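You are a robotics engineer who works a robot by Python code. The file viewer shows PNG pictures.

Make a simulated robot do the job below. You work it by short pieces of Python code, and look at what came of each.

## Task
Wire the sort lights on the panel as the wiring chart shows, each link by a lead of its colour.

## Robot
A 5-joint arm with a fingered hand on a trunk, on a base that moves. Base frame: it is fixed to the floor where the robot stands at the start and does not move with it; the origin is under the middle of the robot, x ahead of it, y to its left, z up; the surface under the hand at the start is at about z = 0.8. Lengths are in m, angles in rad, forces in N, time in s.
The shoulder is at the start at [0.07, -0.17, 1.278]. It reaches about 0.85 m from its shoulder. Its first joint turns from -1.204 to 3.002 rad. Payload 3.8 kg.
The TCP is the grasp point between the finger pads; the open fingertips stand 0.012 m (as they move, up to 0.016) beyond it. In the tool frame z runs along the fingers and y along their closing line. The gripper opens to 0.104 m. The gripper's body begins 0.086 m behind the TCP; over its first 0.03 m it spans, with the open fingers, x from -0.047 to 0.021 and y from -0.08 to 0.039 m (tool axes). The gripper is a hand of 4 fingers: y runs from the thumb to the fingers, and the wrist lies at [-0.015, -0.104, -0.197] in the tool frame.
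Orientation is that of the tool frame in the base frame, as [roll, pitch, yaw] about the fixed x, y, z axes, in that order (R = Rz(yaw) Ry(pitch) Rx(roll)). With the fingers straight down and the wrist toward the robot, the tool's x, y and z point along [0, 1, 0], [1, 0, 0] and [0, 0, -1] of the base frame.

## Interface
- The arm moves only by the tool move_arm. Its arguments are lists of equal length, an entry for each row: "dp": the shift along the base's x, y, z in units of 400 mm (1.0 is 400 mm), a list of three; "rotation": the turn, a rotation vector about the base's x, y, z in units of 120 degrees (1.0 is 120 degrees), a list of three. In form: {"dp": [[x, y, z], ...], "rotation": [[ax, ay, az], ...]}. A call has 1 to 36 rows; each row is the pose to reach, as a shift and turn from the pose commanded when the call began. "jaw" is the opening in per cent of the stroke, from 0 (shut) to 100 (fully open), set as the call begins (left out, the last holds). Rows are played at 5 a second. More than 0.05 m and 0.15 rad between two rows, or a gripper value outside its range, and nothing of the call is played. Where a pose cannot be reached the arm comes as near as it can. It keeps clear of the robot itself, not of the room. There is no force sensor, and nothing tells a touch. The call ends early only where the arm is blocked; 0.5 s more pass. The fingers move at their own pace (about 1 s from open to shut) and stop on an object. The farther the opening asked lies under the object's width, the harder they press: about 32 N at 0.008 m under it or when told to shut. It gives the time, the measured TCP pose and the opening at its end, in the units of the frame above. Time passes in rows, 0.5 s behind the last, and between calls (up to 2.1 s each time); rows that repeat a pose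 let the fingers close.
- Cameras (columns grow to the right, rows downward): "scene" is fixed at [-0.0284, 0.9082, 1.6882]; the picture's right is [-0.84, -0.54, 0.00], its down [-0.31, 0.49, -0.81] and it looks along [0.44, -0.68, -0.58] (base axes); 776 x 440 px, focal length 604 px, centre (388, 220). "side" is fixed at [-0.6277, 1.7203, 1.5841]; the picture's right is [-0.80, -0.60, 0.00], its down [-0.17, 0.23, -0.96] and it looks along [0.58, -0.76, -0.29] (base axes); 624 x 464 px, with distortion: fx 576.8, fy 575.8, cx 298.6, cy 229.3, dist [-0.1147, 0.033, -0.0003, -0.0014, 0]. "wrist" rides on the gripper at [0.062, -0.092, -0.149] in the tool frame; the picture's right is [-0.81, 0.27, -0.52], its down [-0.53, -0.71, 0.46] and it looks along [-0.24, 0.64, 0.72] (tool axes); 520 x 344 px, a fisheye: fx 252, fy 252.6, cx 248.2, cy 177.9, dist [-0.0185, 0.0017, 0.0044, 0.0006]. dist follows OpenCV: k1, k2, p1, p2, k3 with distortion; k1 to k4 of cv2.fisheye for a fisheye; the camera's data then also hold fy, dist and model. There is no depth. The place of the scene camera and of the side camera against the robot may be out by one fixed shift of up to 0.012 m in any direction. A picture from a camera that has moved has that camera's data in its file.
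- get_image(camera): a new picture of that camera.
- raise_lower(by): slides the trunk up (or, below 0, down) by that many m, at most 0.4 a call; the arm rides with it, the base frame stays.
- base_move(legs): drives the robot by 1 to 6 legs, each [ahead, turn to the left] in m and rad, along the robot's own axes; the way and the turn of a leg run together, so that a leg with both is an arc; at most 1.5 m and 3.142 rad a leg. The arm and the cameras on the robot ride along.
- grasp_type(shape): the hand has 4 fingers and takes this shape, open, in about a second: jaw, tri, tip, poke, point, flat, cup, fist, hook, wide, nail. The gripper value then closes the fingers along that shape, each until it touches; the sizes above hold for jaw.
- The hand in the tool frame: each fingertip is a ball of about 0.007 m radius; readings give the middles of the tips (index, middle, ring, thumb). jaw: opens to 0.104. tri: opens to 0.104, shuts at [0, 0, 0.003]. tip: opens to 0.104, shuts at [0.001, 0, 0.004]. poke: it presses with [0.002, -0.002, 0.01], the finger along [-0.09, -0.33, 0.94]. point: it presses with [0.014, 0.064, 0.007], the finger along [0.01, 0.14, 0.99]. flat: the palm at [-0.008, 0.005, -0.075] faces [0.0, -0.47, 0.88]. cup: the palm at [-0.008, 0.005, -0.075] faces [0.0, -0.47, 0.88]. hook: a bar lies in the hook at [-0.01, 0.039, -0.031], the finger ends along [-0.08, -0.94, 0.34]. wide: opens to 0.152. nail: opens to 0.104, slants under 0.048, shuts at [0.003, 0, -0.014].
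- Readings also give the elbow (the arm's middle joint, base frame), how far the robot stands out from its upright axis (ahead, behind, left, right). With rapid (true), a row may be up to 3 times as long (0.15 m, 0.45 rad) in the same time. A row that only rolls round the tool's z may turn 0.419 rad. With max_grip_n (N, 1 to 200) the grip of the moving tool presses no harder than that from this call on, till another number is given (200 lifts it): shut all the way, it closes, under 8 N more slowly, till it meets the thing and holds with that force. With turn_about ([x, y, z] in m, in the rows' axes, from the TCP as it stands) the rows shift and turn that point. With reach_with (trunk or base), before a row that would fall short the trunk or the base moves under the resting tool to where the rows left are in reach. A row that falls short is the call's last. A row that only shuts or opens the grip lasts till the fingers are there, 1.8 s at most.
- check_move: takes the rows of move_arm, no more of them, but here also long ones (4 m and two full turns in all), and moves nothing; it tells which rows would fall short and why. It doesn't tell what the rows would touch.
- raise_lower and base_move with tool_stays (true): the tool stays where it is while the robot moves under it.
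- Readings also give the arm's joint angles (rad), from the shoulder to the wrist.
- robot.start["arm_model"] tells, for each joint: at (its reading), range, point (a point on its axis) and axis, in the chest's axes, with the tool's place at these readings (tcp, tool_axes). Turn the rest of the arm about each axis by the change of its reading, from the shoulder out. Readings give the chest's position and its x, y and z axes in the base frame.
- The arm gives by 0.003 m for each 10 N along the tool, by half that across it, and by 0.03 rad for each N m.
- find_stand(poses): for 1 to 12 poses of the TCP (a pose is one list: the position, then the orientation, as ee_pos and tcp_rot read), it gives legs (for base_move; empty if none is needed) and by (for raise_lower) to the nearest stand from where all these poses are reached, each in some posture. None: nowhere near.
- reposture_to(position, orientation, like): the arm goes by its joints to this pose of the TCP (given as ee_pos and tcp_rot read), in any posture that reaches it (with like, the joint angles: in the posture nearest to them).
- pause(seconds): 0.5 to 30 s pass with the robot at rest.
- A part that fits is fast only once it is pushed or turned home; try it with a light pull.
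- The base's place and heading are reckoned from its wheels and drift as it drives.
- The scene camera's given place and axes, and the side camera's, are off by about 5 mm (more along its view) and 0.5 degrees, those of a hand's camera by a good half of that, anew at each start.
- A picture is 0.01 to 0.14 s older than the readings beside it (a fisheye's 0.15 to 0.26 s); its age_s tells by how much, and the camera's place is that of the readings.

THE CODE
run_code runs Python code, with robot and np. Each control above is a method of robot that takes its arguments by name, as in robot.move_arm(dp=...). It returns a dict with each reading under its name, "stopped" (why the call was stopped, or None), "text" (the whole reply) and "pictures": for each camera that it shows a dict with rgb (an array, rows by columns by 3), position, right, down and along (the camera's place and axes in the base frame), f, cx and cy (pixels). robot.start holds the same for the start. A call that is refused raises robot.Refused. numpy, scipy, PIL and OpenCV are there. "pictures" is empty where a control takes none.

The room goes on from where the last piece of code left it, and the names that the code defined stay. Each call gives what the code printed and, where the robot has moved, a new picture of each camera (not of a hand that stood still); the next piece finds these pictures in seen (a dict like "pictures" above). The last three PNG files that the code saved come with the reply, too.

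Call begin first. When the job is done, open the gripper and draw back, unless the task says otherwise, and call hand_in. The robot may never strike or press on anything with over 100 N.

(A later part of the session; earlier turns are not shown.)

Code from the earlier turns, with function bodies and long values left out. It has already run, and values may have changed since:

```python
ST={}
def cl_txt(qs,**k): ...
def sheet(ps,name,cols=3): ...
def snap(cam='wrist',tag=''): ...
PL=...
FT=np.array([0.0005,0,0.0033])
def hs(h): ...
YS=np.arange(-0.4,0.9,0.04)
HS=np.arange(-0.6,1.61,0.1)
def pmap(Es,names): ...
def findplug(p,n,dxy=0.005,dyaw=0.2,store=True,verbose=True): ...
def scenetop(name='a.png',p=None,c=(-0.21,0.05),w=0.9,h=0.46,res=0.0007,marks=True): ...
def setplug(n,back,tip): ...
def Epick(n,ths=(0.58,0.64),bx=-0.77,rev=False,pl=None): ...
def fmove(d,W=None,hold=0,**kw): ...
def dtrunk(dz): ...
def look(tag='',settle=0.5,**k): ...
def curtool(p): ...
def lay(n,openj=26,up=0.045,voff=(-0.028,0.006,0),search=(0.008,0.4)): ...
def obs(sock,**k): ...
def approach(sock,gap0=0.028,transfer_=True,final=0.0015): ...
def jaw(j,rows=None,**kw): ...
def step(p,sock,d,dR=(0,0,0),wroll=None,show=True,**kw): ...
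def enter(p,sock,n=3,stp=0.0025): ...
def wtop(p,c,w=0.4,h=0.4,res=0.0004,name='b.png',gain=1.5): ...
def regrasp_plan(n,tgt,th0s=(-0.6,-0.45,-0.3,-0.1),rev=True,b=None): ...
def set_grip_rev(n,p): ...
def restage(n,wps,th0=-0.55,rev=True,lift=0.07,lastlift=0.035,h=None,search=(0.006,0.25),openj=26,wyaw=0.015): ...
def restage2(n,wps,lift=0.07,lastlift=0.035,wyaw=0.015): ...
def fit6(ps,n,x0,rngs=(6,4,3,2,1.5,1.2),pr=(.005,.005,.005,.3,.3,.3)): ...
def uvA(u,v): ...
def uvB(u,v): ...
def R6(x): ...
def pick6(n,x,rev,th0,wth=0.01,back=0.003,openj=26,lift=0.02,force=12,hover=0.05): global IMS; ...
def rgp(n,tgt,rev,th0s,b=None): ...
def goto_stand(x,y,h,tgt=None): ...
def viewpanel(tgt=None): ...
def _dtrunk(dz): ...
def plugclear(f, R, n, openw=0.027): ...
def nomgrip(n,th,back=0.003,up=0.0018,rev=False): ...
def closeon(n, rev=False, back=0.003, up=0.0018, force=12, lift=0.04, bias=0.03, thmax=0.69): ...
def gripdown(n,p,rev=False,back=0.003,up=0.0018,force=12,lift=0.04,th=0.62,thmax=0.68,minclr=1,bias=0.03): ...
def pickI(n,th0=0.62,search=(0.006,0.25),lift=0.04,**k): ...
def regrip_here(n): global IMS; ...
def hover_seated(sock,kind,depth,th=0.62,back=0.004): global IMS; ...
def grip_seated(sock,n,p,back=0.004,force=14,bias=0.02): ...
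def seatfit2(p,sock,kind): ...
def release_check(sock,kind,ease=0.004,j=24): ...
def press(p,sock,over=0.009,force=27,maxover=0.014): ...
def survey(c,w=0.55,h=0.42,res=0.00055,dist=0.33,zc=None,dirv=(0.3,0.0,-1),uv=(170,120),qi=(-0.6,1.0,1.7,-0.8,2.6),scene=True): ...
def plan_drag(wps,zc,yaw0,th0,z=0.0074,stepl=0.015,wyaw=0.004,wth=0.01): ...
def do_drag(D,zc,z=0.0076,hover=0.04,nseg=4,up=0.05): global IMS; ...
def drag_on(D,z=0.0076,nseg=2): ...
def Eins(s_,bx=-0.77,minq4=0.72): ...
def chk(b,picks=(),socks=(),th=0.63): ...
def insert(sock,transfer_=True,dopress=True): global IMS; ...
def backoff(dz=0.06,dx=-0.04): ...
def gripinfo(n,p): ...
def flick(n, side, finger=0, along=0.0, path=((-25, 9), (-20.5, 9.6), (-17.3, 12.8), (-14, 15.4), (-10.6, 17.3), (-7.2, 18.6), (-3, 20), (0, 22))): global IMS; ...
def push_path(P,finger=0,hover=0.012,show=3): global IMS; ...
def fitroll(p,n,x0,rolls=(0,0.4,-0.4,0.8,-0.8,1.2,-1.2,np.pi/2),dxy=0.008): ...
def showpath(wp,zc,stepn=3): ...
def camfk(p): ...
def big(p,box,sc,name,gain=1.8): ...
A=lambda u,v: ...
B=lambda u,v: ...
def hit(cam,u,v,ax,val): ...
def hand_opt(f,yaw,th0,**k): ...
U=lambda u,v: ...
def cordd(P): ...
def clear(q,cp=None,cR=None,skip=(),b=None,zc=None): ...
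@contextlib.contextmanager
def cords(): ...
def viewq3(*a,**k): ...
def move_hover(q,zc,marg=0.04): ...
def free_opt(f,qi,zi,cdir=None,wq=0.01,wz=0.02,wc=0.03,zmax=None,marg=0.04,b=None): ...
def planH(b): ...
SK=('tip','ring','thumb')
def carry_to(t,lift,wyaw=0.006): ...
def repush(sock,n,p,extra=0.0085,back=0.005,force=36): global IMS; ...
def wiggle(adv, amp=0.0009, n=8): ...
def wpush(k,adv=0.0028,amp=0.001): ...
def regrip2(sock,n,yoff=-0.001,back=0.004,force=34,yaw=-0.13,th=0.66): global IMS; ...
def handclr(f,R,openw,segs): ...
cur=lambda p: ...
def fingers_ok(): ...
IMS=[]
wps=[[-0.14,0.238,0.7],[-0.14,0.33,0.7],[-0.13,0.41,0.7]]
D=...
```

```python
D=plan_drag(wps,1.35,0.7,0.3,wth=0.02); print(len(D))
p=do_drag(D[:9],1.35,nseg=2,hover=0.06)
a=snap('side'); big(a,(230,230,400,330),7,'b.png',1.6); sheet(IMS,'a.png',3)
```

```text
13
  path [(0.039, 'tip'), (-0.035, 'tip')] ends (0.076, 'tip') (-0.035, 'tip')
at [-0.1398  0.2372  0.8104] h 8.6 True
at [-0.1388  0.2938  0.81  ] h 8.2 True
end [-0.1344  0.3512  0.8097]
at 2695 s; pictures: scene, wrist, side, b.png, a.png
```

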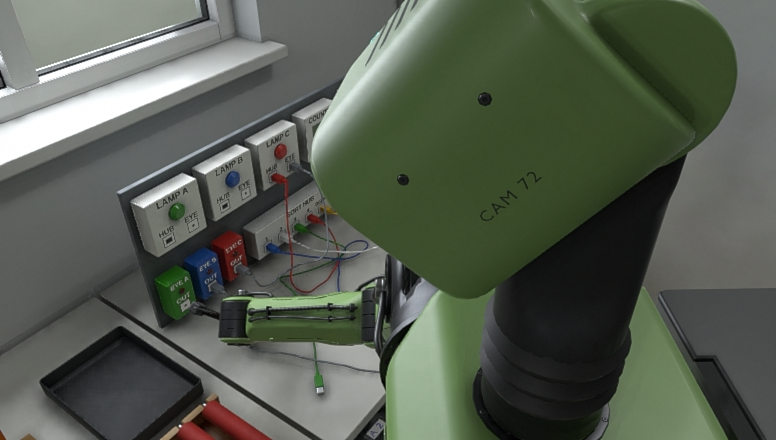

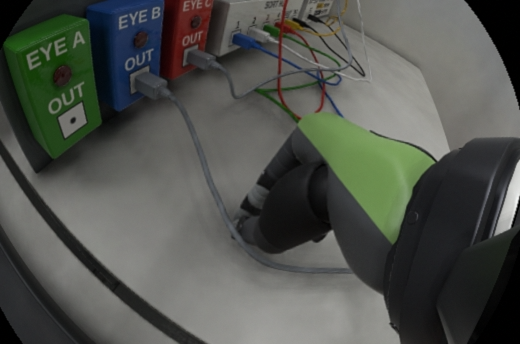

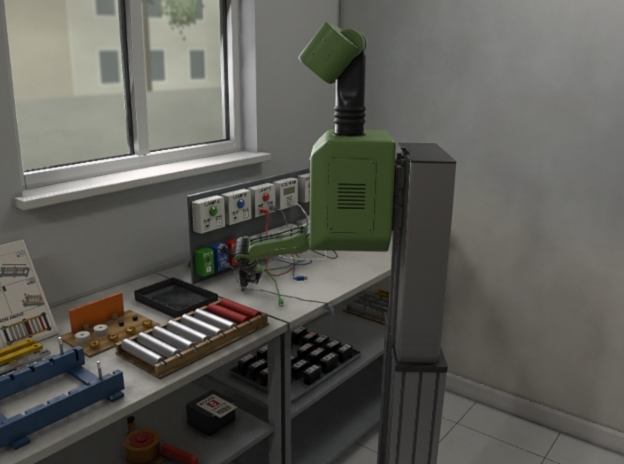

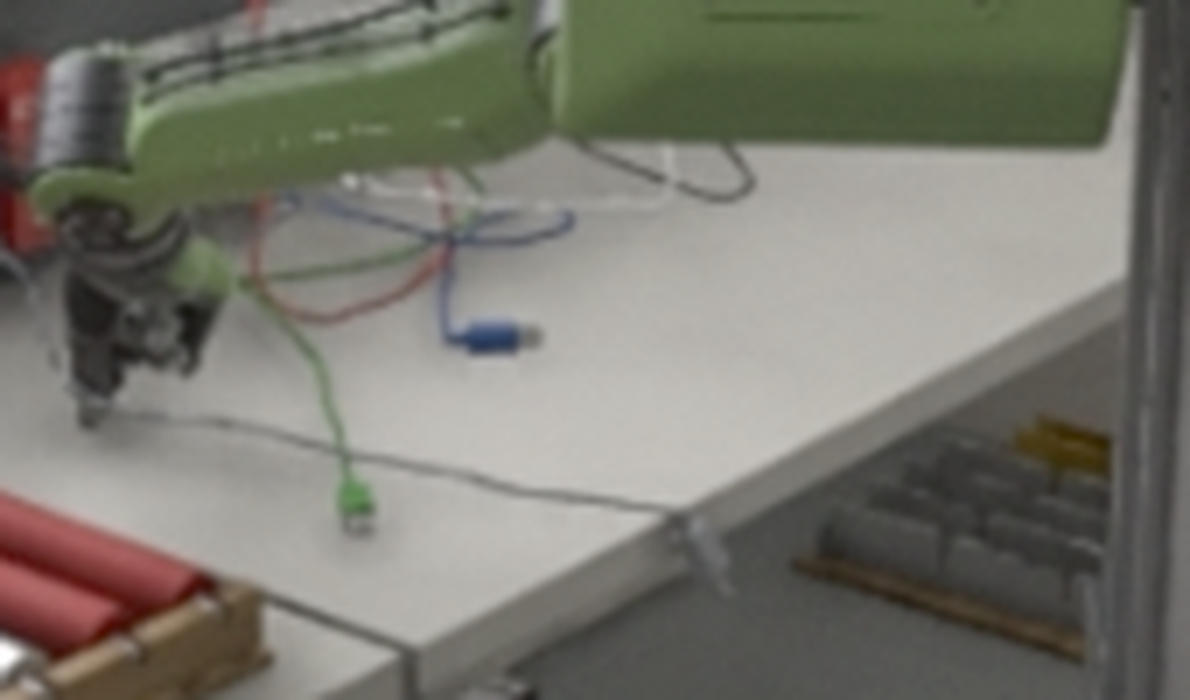

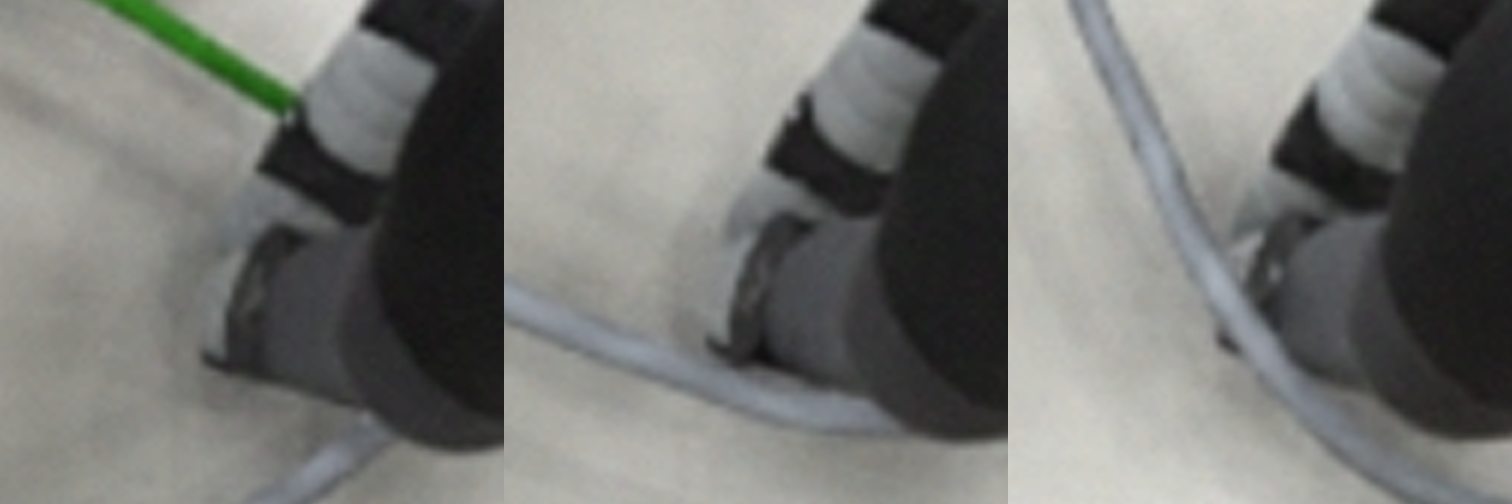

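```python
import time,inspect
p=drag_on(D[8:11],nseg=1)
big(snap('side'),(230,230,400,330),7,'b.png',1.6)
scenetop(marks=False)
f=p['tp']+p['tR']@FT; print(f)
```

```text
at [-0.1344  0.3512  0.8097] h 7.9 True
[-0.1315  0.3798  0.8094]
at 2698 s; pictures: scene, wrist, side, b.png, a.png
```

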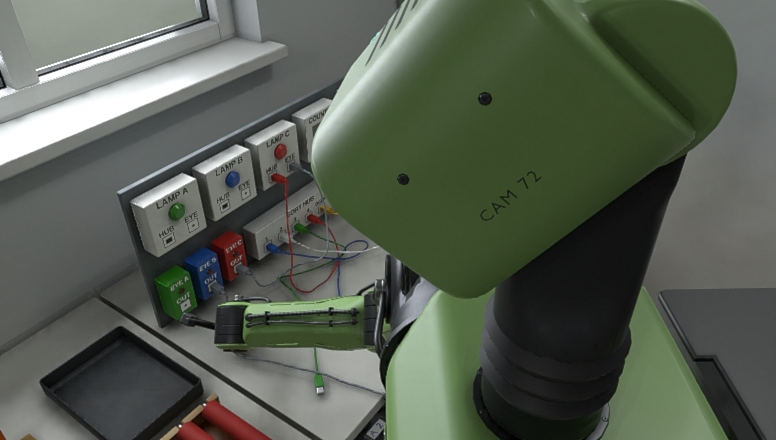

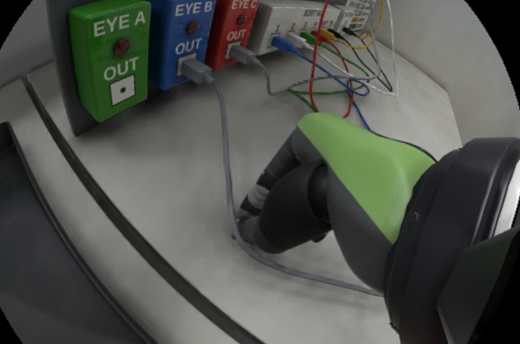

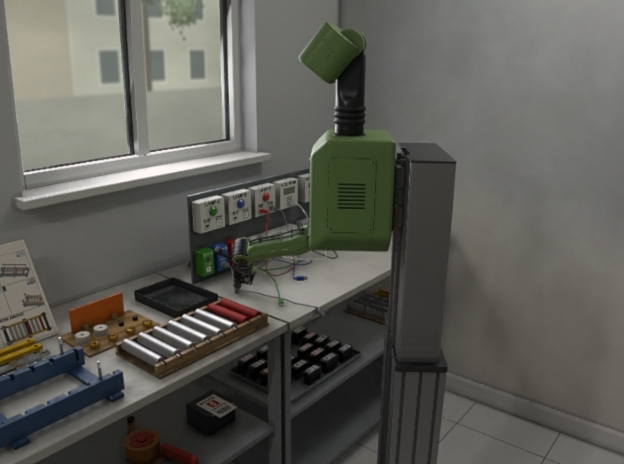

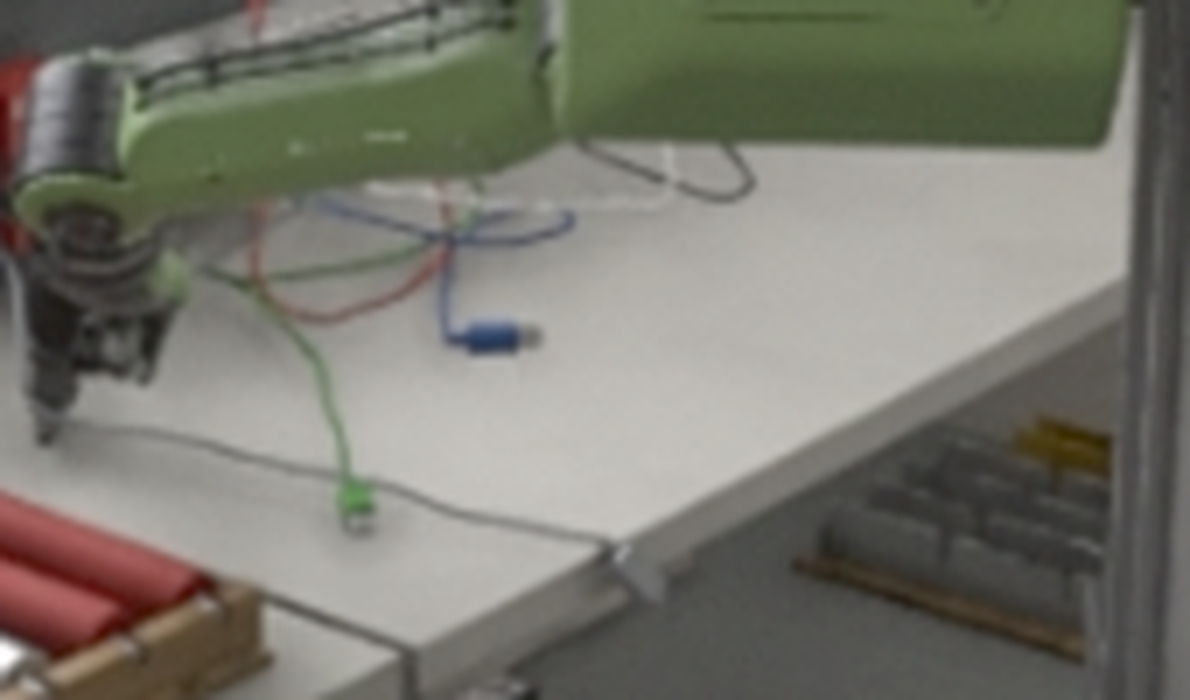

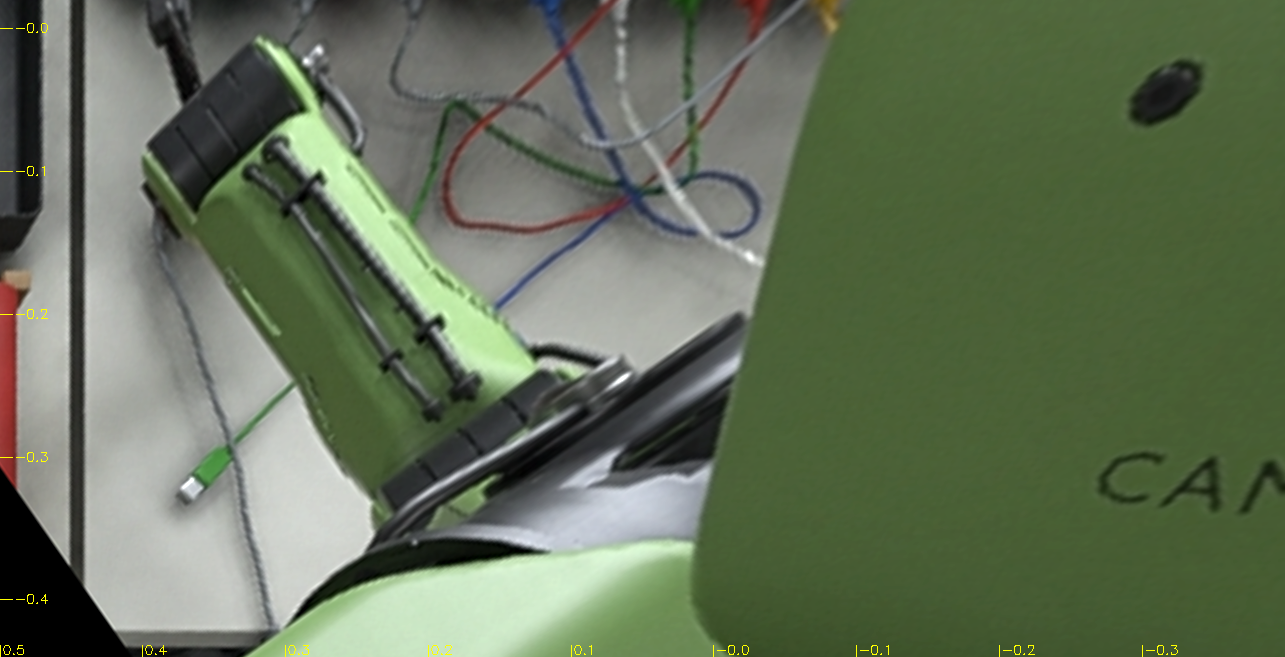

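```python
p=drag_on(D[10:],nseg=1)
big(snap('side'),(230,230,400,330),7,'b.png',1.6)
scenetop(marks=False)
f=p['tp']+p['tR']@FT; print(f, ST['q'])
```

```text
at [-0.1315  0.38    0.8094] h 7.6 True
[-0.1269  0.4068  0.8095] [ 0.035  0.693  1.18  -1.051  1.845]
at 2700 s; pictures: scene, wrist, side, b.png, a.png
```

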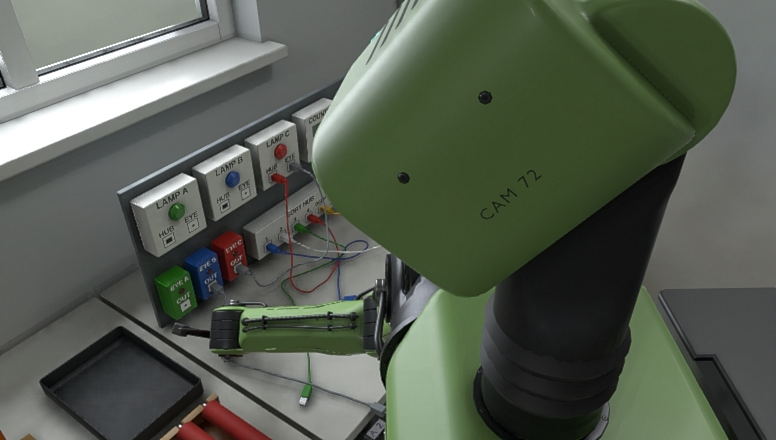

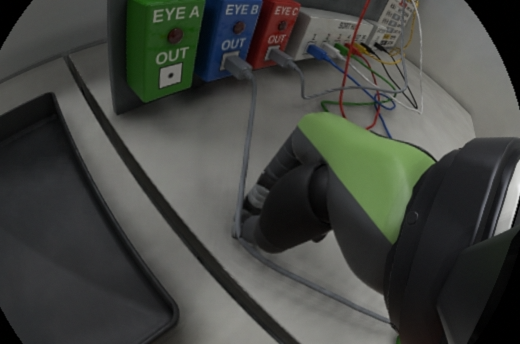

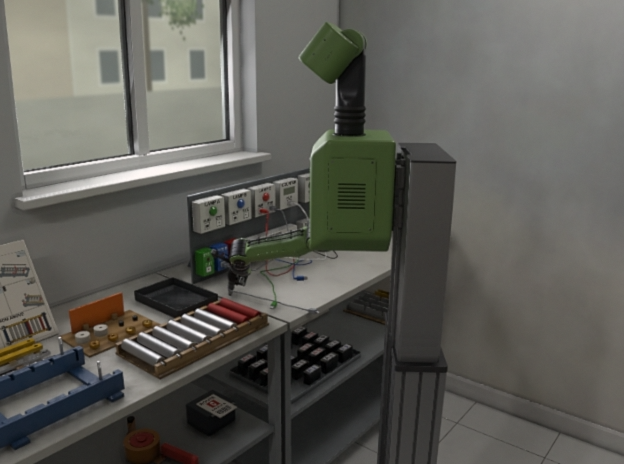

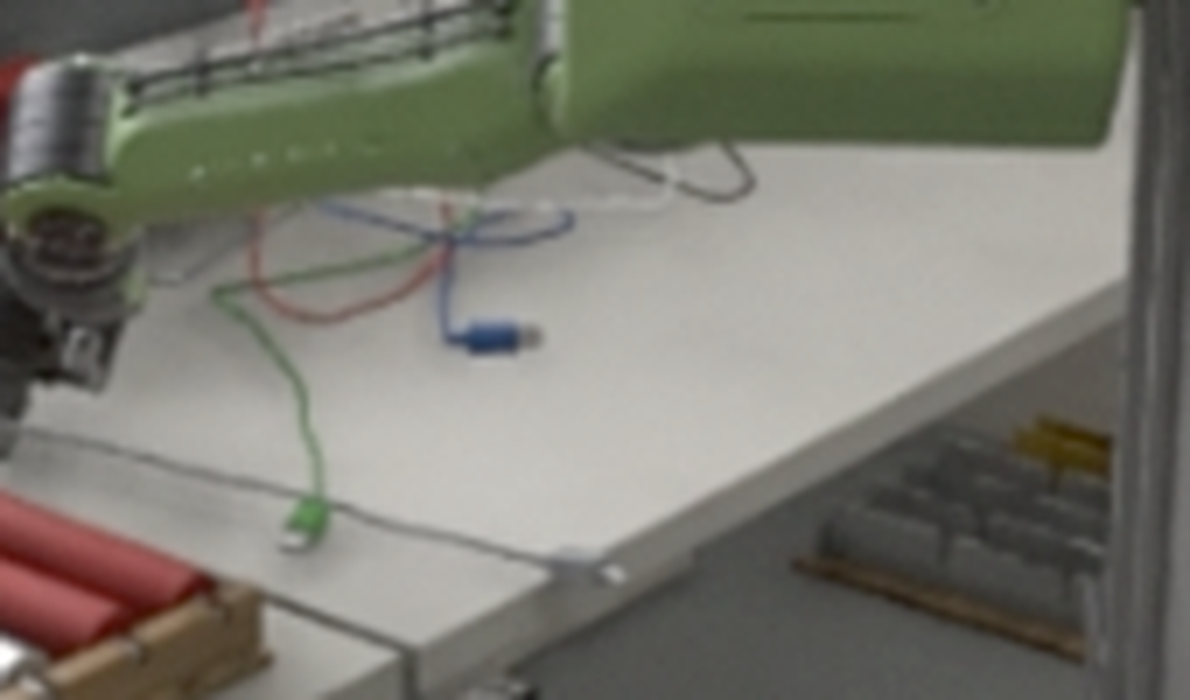

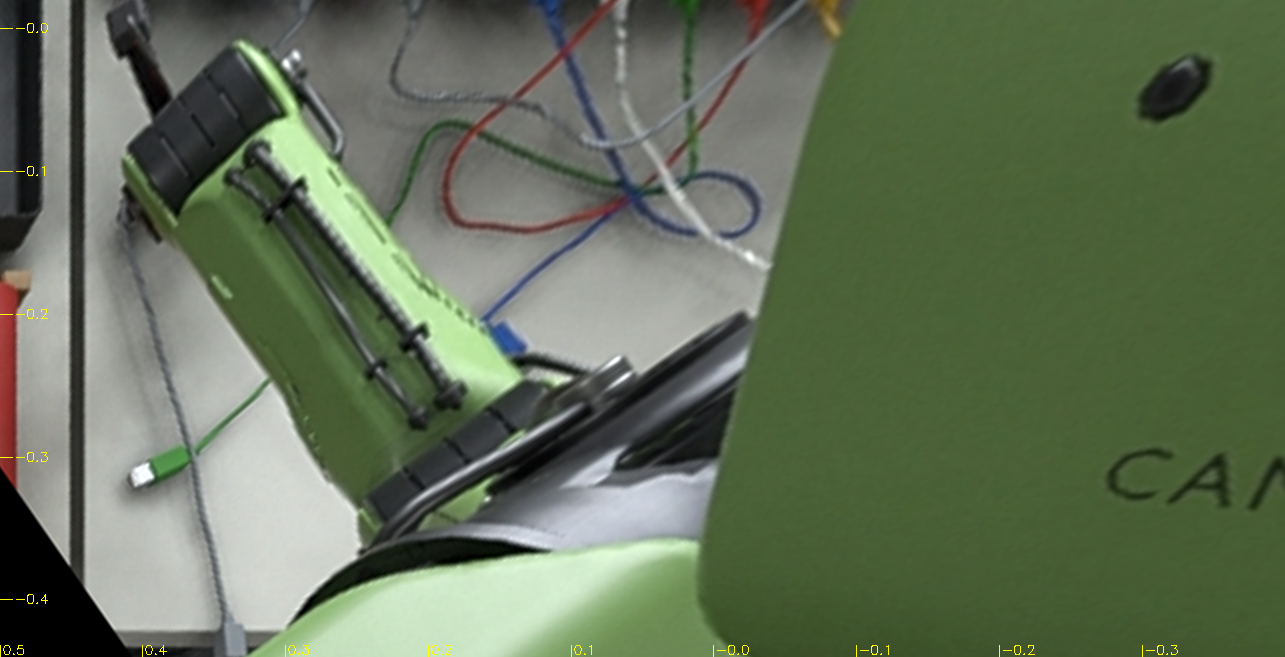

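```python
print(ST['cp'])
D2=plan_drag([[-0.127,0.407,0.45],[-0.105,0.414,0.45],[-0.08,0.414,0.45]],1.35,0.5,0.3,stepl=0.012)
for h in D2: print(h['q'].round(2),h['f'].round(3),h['err'].round(4),round(h['yaw'],2),round(h['th'],2),'%.1e'%h['cost'])
```

```text
[-0.0302  0.671   1.3507]
[ 0.05  0.69  1.17 -1.08  1.86] [-0.127  0.407  0.809] [-0. -0.  0.] 0.46 0.3 8.1e-10
[ 0.08  0.68  1.13 -1.05  1.82] [-0.118  0.41   0.809] [-0. -0.  0.] 0.48 0.3 9.2e-09
[ 0.12  0.68  1.09 -1.02  1.78] [-0.109  0.413  0.809] [-0. -0.  0.] 0.5 0.3 2.6e-08
[ 0.16  0.67  1.03 -0.99  1.74] [-0.099  0.414  0.809] [-0. -0.  0.] 0.52 0.3 4.4e-08
[ 0.2   0.67  0.98 -0.95  1.71] [-0.09   0.414  0.809] [-0. -0.  0.] 0.53 0.3 6.1e-08
[ 0.24  0.67  0.92 -0.91  1.67] [-0.08   0.414  0.809] [-0. -0.  0.] 0.55 0.3 8.3e-08
at 2700 s; pictures: none, as the robot has not moved
```

```python
showpath([h['q'] for h in D2[1:]],1.35,stepn=50)
```

```text
[ 0.08  0.68  1.13 -1.05  1.82] [-0.119  0.409  0.812] maxX -0.099 [(-0.0, 'tip'), (0.099, 'tip'), (1.075, 'upper')]
[ 0.08  0.68  1.13 -1.05  1.82] [-0.119  0.409  0.812] maxX -0.099 [(-0.0, 'tip'), (0.099, 'tip'), (1.075, 'upper')]
[ 0.12  0.68  1.09 -1.02  1.78] [-0.11   0.412  0.812] maxX -0.089 [(-0.0, 'tip'), (0.089, 'tip'), (1.081, 'upper')]
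[ 0.12  0.68  1.09 -1.02  1.78] [-0.11   0.412  0.812] maxX -0.089 [(-0.0, 'tip'), (0.089, 'tip'), (1.081, 'upper')]
[ 0.16  0.67  1.03 -0.99  1.74] [-0.1    0.413  0.812] maxX -0.079 [(-0.0, 'tip'), (0.079, 'tip'), (1.087, 'palm2')]
[ 0.16  0.67  1.03 -0.99  1.74] [-0.1    0.413  0.812] maxX -0.079 [(-0.0, 'tip'), (0.079, 'tip'), (1.087, 'palm2')]
[ 0.2   0.67  0.98 -0.95  1.71] [-0.091  0.413  0.812] maxX -0.069 [(-0.0, 'tip'), (0.069, 'tip'), (1.086, 'palm2')]
[ 0.2   0.67  0.98 -0.95  1.71] [-0.091  0.413  0.812] maxX -0.069 [(-0.0, 'tip'), (0.069, 'tip'), (1.086, 'palm2')]
[ 0.24  0.67  0.92 -0.91  1.67] [-0.081  0.413  0.812] maxX -0.059 [(-0.001, 'tip'), (0.059, 'tip'), (1.086, 'palm2')]
[ 0.24  0.67  0.92 -0.91  1.67] [-0.081  0.413  0.812] maxX -0.059 [(-0.001, 'tip'), (0.059, 'tip'), (1.086, 'palm2')]
at 2700 s; pictures: none, as the robot has not moved
```

```python
p=drag_on(D2[:4],nseg=1)
big(snap('side'),(230,230,400,330),7,'b.png',1.6)
scenetop(marks=False,c=(-0.25,0.2),w=0.6,h=0.5,res=0.0006)
f=p['tp']+p['tR']@FT; print(f, ST['q'])
```

```text
at [-0.1269  0.4069  0.8095] h 7.7 True
[-0.1004  0.4167  0.8097] [ 0.14   0.674  1.049 -0.962  1.733]
at 2703 s; pictures: scene, wrist, side, b.png, a.png
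```

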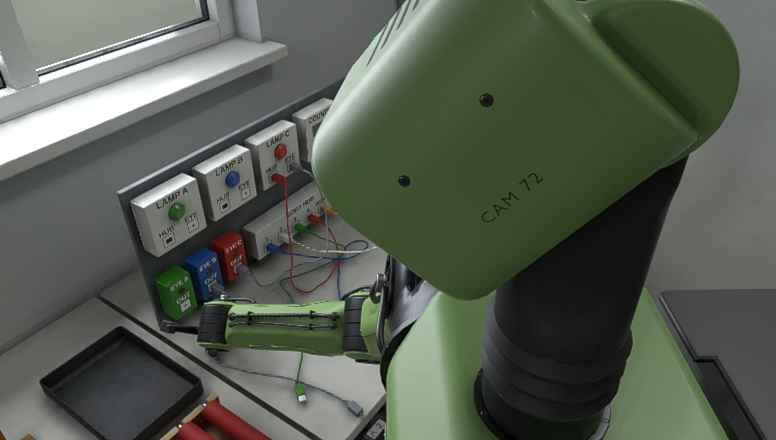

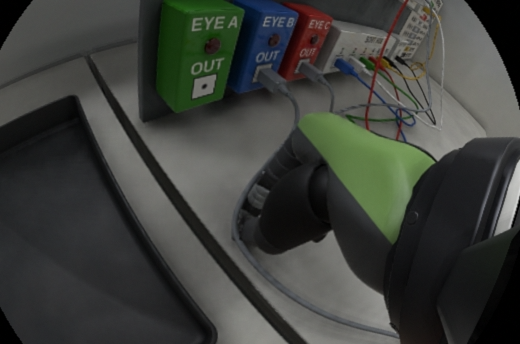

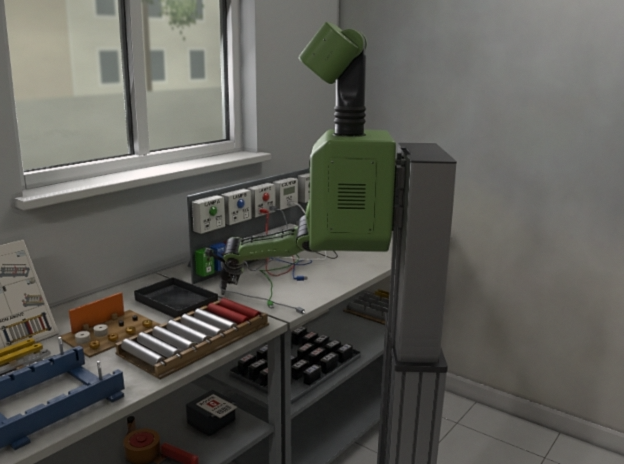

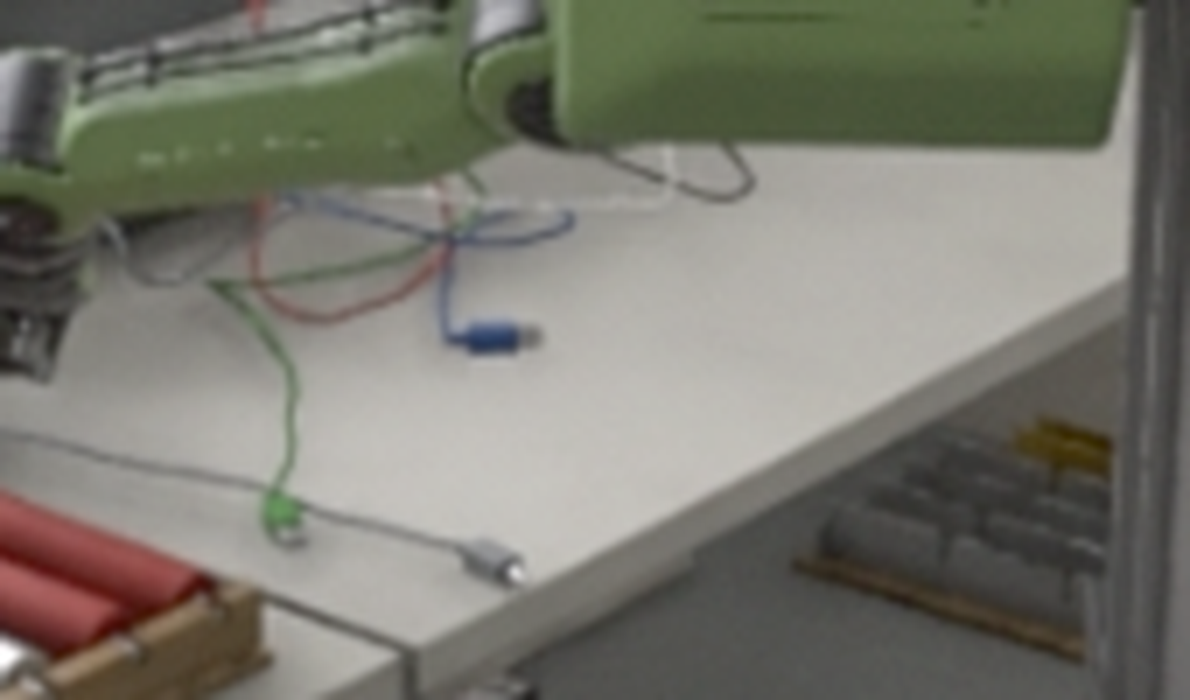

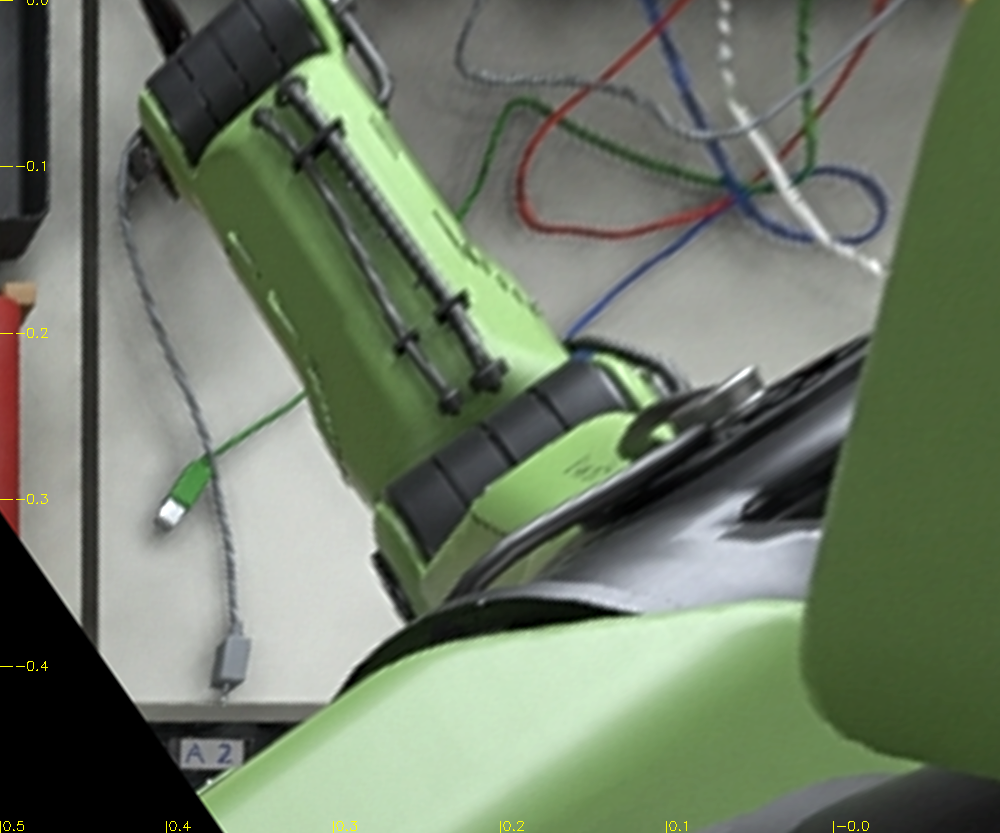

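```python
p=drag_on(D2[3:],nseg=1)
big(snap('side'),(230,230,400,330),7,'b.png',1.6)
scenetop(marks=False,c=(-0.25,0.2),w=0.6,h=0.5,res=0.0006)
f=p['tp']+p['tR']@FT; print(f, ST['q'])
```

```text
at [-0.1003  0.4167  0.8097] h 7.9 True
[-0.0808  0.4167  0.8097] [ 0.22   0.667  0.934 -0.89   1.663]
at 2705 s; pictures: scene, wrist, side, b.png, a.png
```

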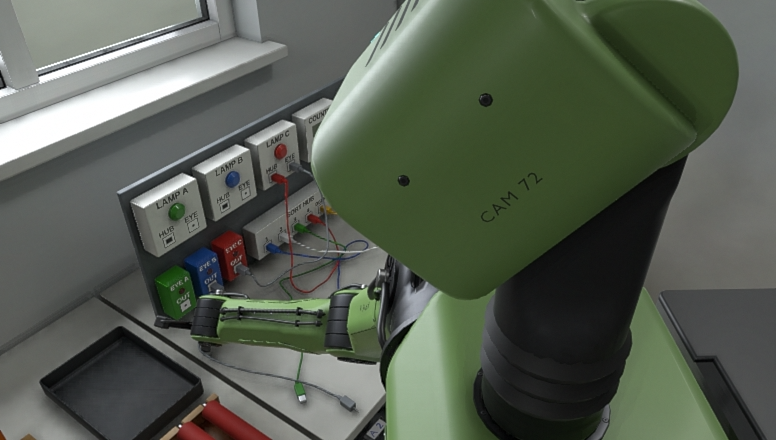

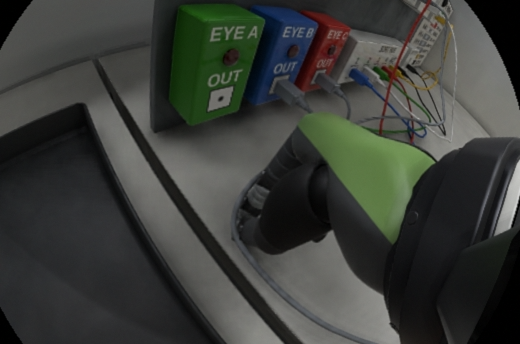

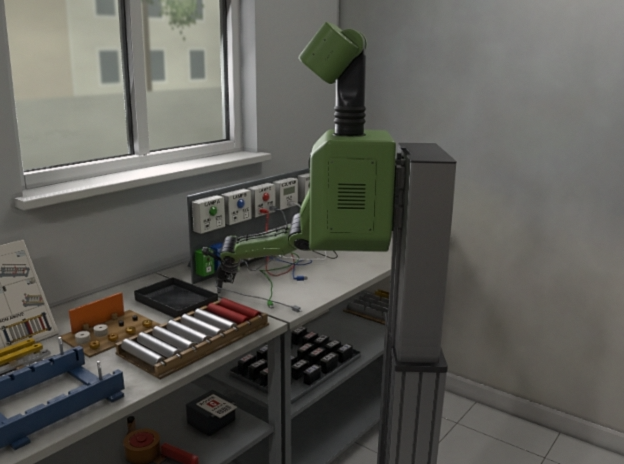

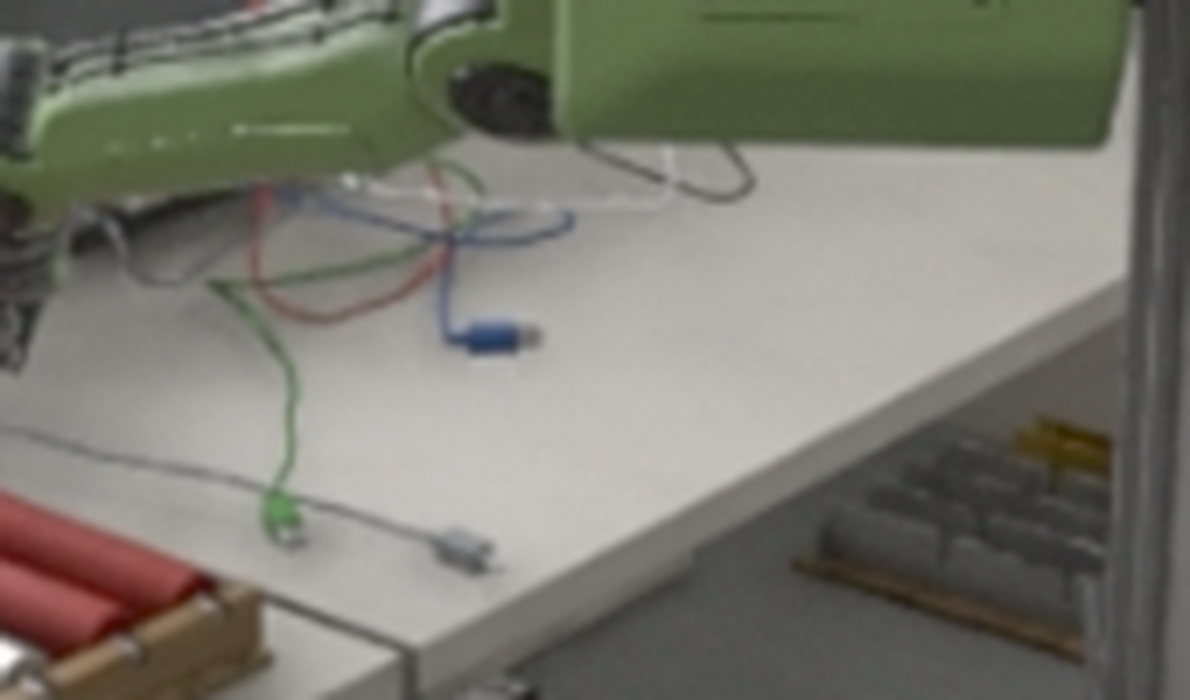

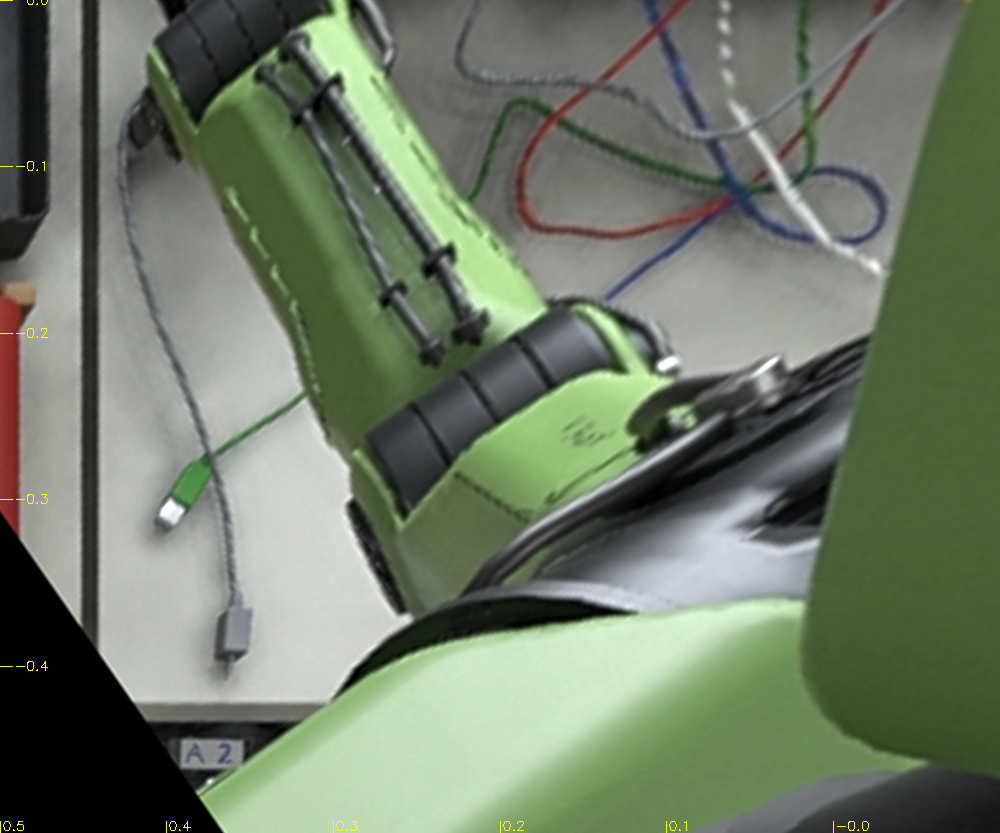

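```python
fmove([-0.012,-0.006,0]); fmove([-0.012,-0.006,0.003]); dtrunk(0.06); p=look(); big(p,(100,0,420,344),3,'c.png')
dtrunk(0.05); jaw(24)
PL['c1']=(-0.38,0.36,3.05); PL['g1']=(-0.293,0.385,2.55)
p=survey((-0.3,0.36),w=0.4,h=0.36,res=0.0004,dist=0.28)
```

```text
loc n=8 med=0.07 max=0.12 dcam [-0.6  1.  -0.4] seg [-0.7909 -0.039  -0.0081]
view q [-0.76  1.03  1.77 -0.63 -0.39] tcp [-0.272  0.351  0.952] cam [-0.429  0.347  1.051] pix [165. 114.] [(0.125, 'tip'), (0.081, 'tip'), (0.924, 'upper')]
  path [(0.05, 'tip'), (-0.007, 'tip')] ends (-0.027, 'tip') (0.081, 'tip')
loc n=6 med=0.04 max=0.08 dcam [ 1.2  0.6 -1. ] seg [-0.7907 -0.039  -0.008 ]
at 2719 s; pictures: scene, wrist, side, c.png, a.png, b.png
```

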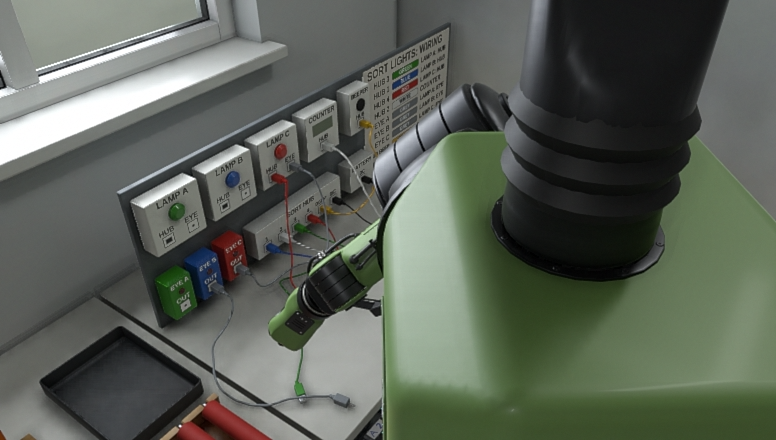

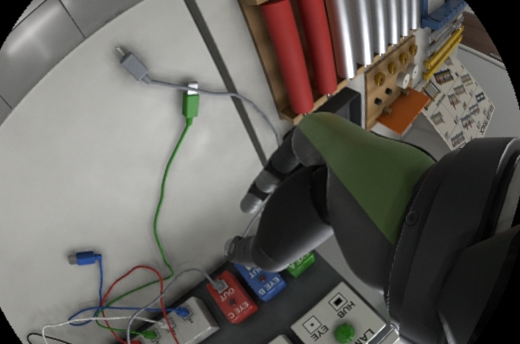

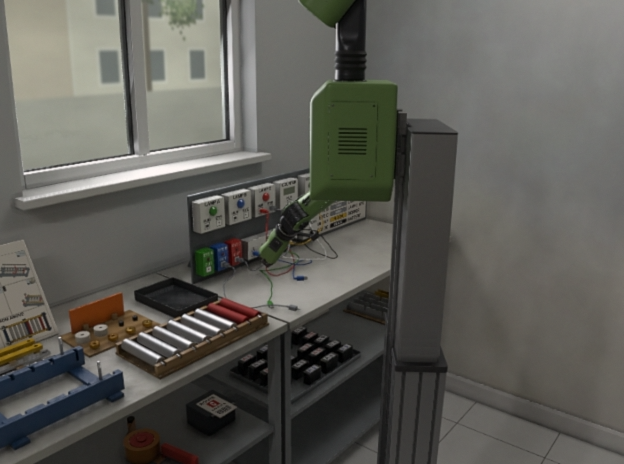

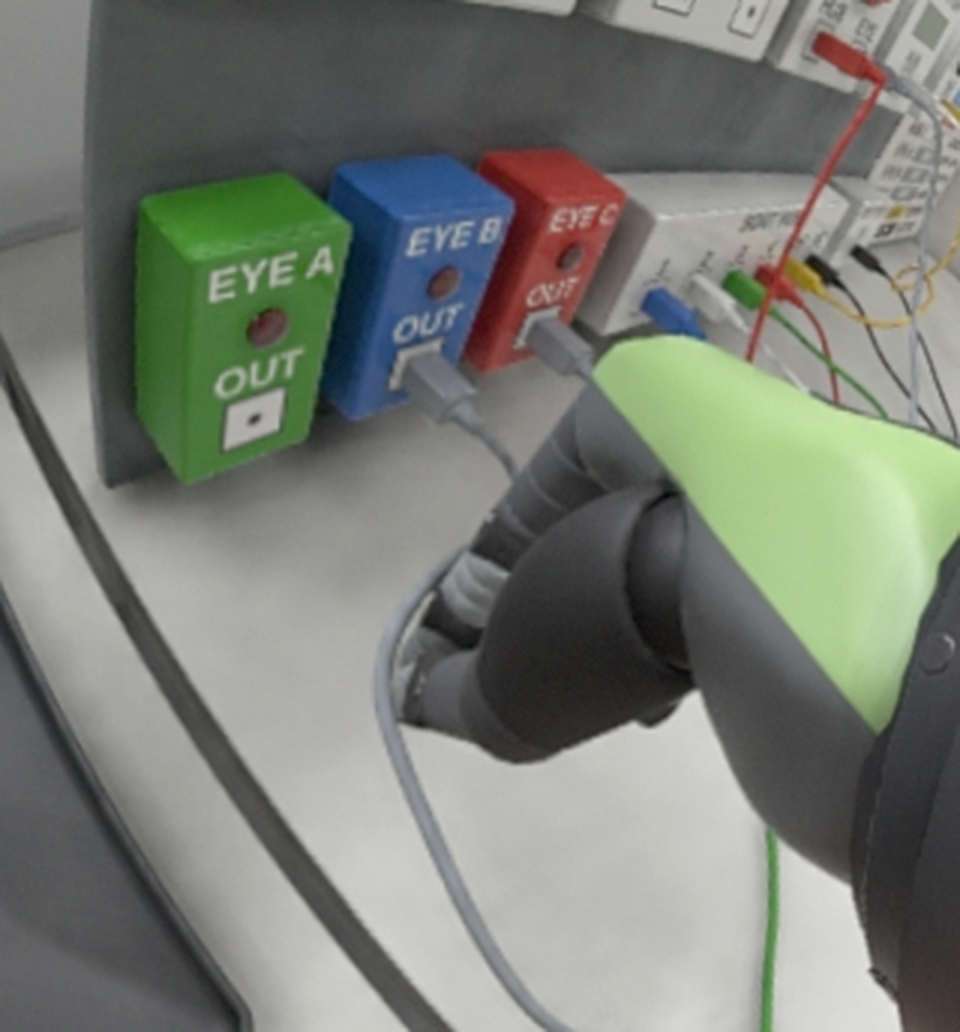

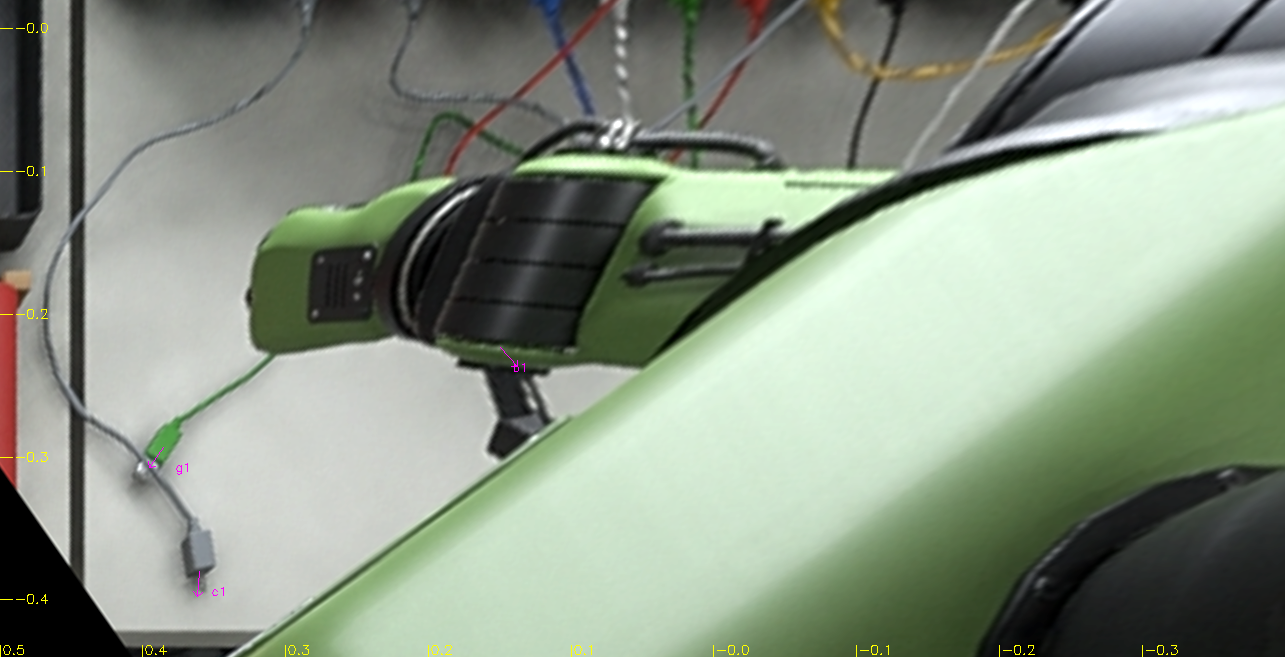

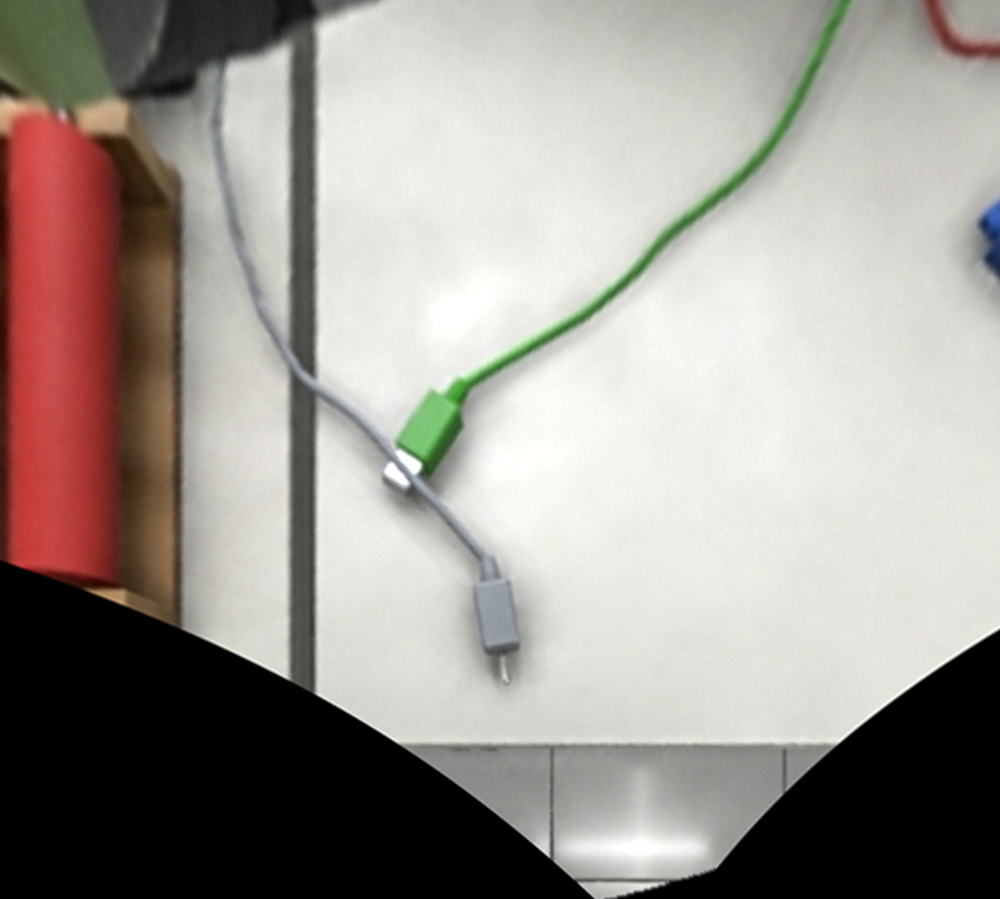

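```python
setplug('c1',(491,578),(506,683)); setplug('g1',(445,397),(394,484))
IMS=[findplug(p,'c1',0.005,0.2),findplug(p,'g1',0.005,0.2)]; sheet(IMS,'a.png',2)
print(YS[[0,-1]],len(YS),HS[[0,-1]])
pmap([Epick('c1',bx=-0.77),Epick('c1',bx=-0.85),Eins('LB_E',bx=-0.78)],['c1 -.77','c1 -.85','LB_E'])
```

```text
c1 [-0.365  0.362 -3.   ]
g1 [-0.291  0.389  2.611]
c1 [-0.3672  0.3606 -3.0197] moved [-1.7 -1.  -1.1] score 7.7 q 0.44
g1 [-0.2937  0.388   2.5557] moved [-2.5 -1.2 -3.2] score 10.4 q 0.46
[-0.4   0.88] 33 [-0.6  1.6]
      c1 -.77                           | c1 -.85                           | LB_E                             
  0.2 ................................. | ................................. | ..........................65.....
  0.3 ................................. | ................................. | ........................64323....
  0.4 ................................. | ................................. | .......................421001....
  0.5 ................................. | ................................. | .....................53000113....
  0.6 ................................. | ................................. | ...................63000125.6....
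  0.7 ................................. | ................................. | ..................51001345.......
  0.8 ................................. | ................................. | .................3001356.........
  0.9 ................................. | ................................. | ...............610035............
  1.0 ................................. | ................................. | ..............40025..............
  1.1 ...................6............. | ................................. | ............62014................
  1.2 ..................66............. | ....................66........... | ...........51036.................
  1.3 ................43............... | ..................4656........... | ..........3015...................
  1.4 ..............454456............. | ...............5446556........... | .........203.....................
  1.5 ............54114566............. | .............521235565........... | ........215......................
  1.6 ...........5102234566............ | ............20031334555.......... | .......24........................
at 2719 s; pictures: a.png
```

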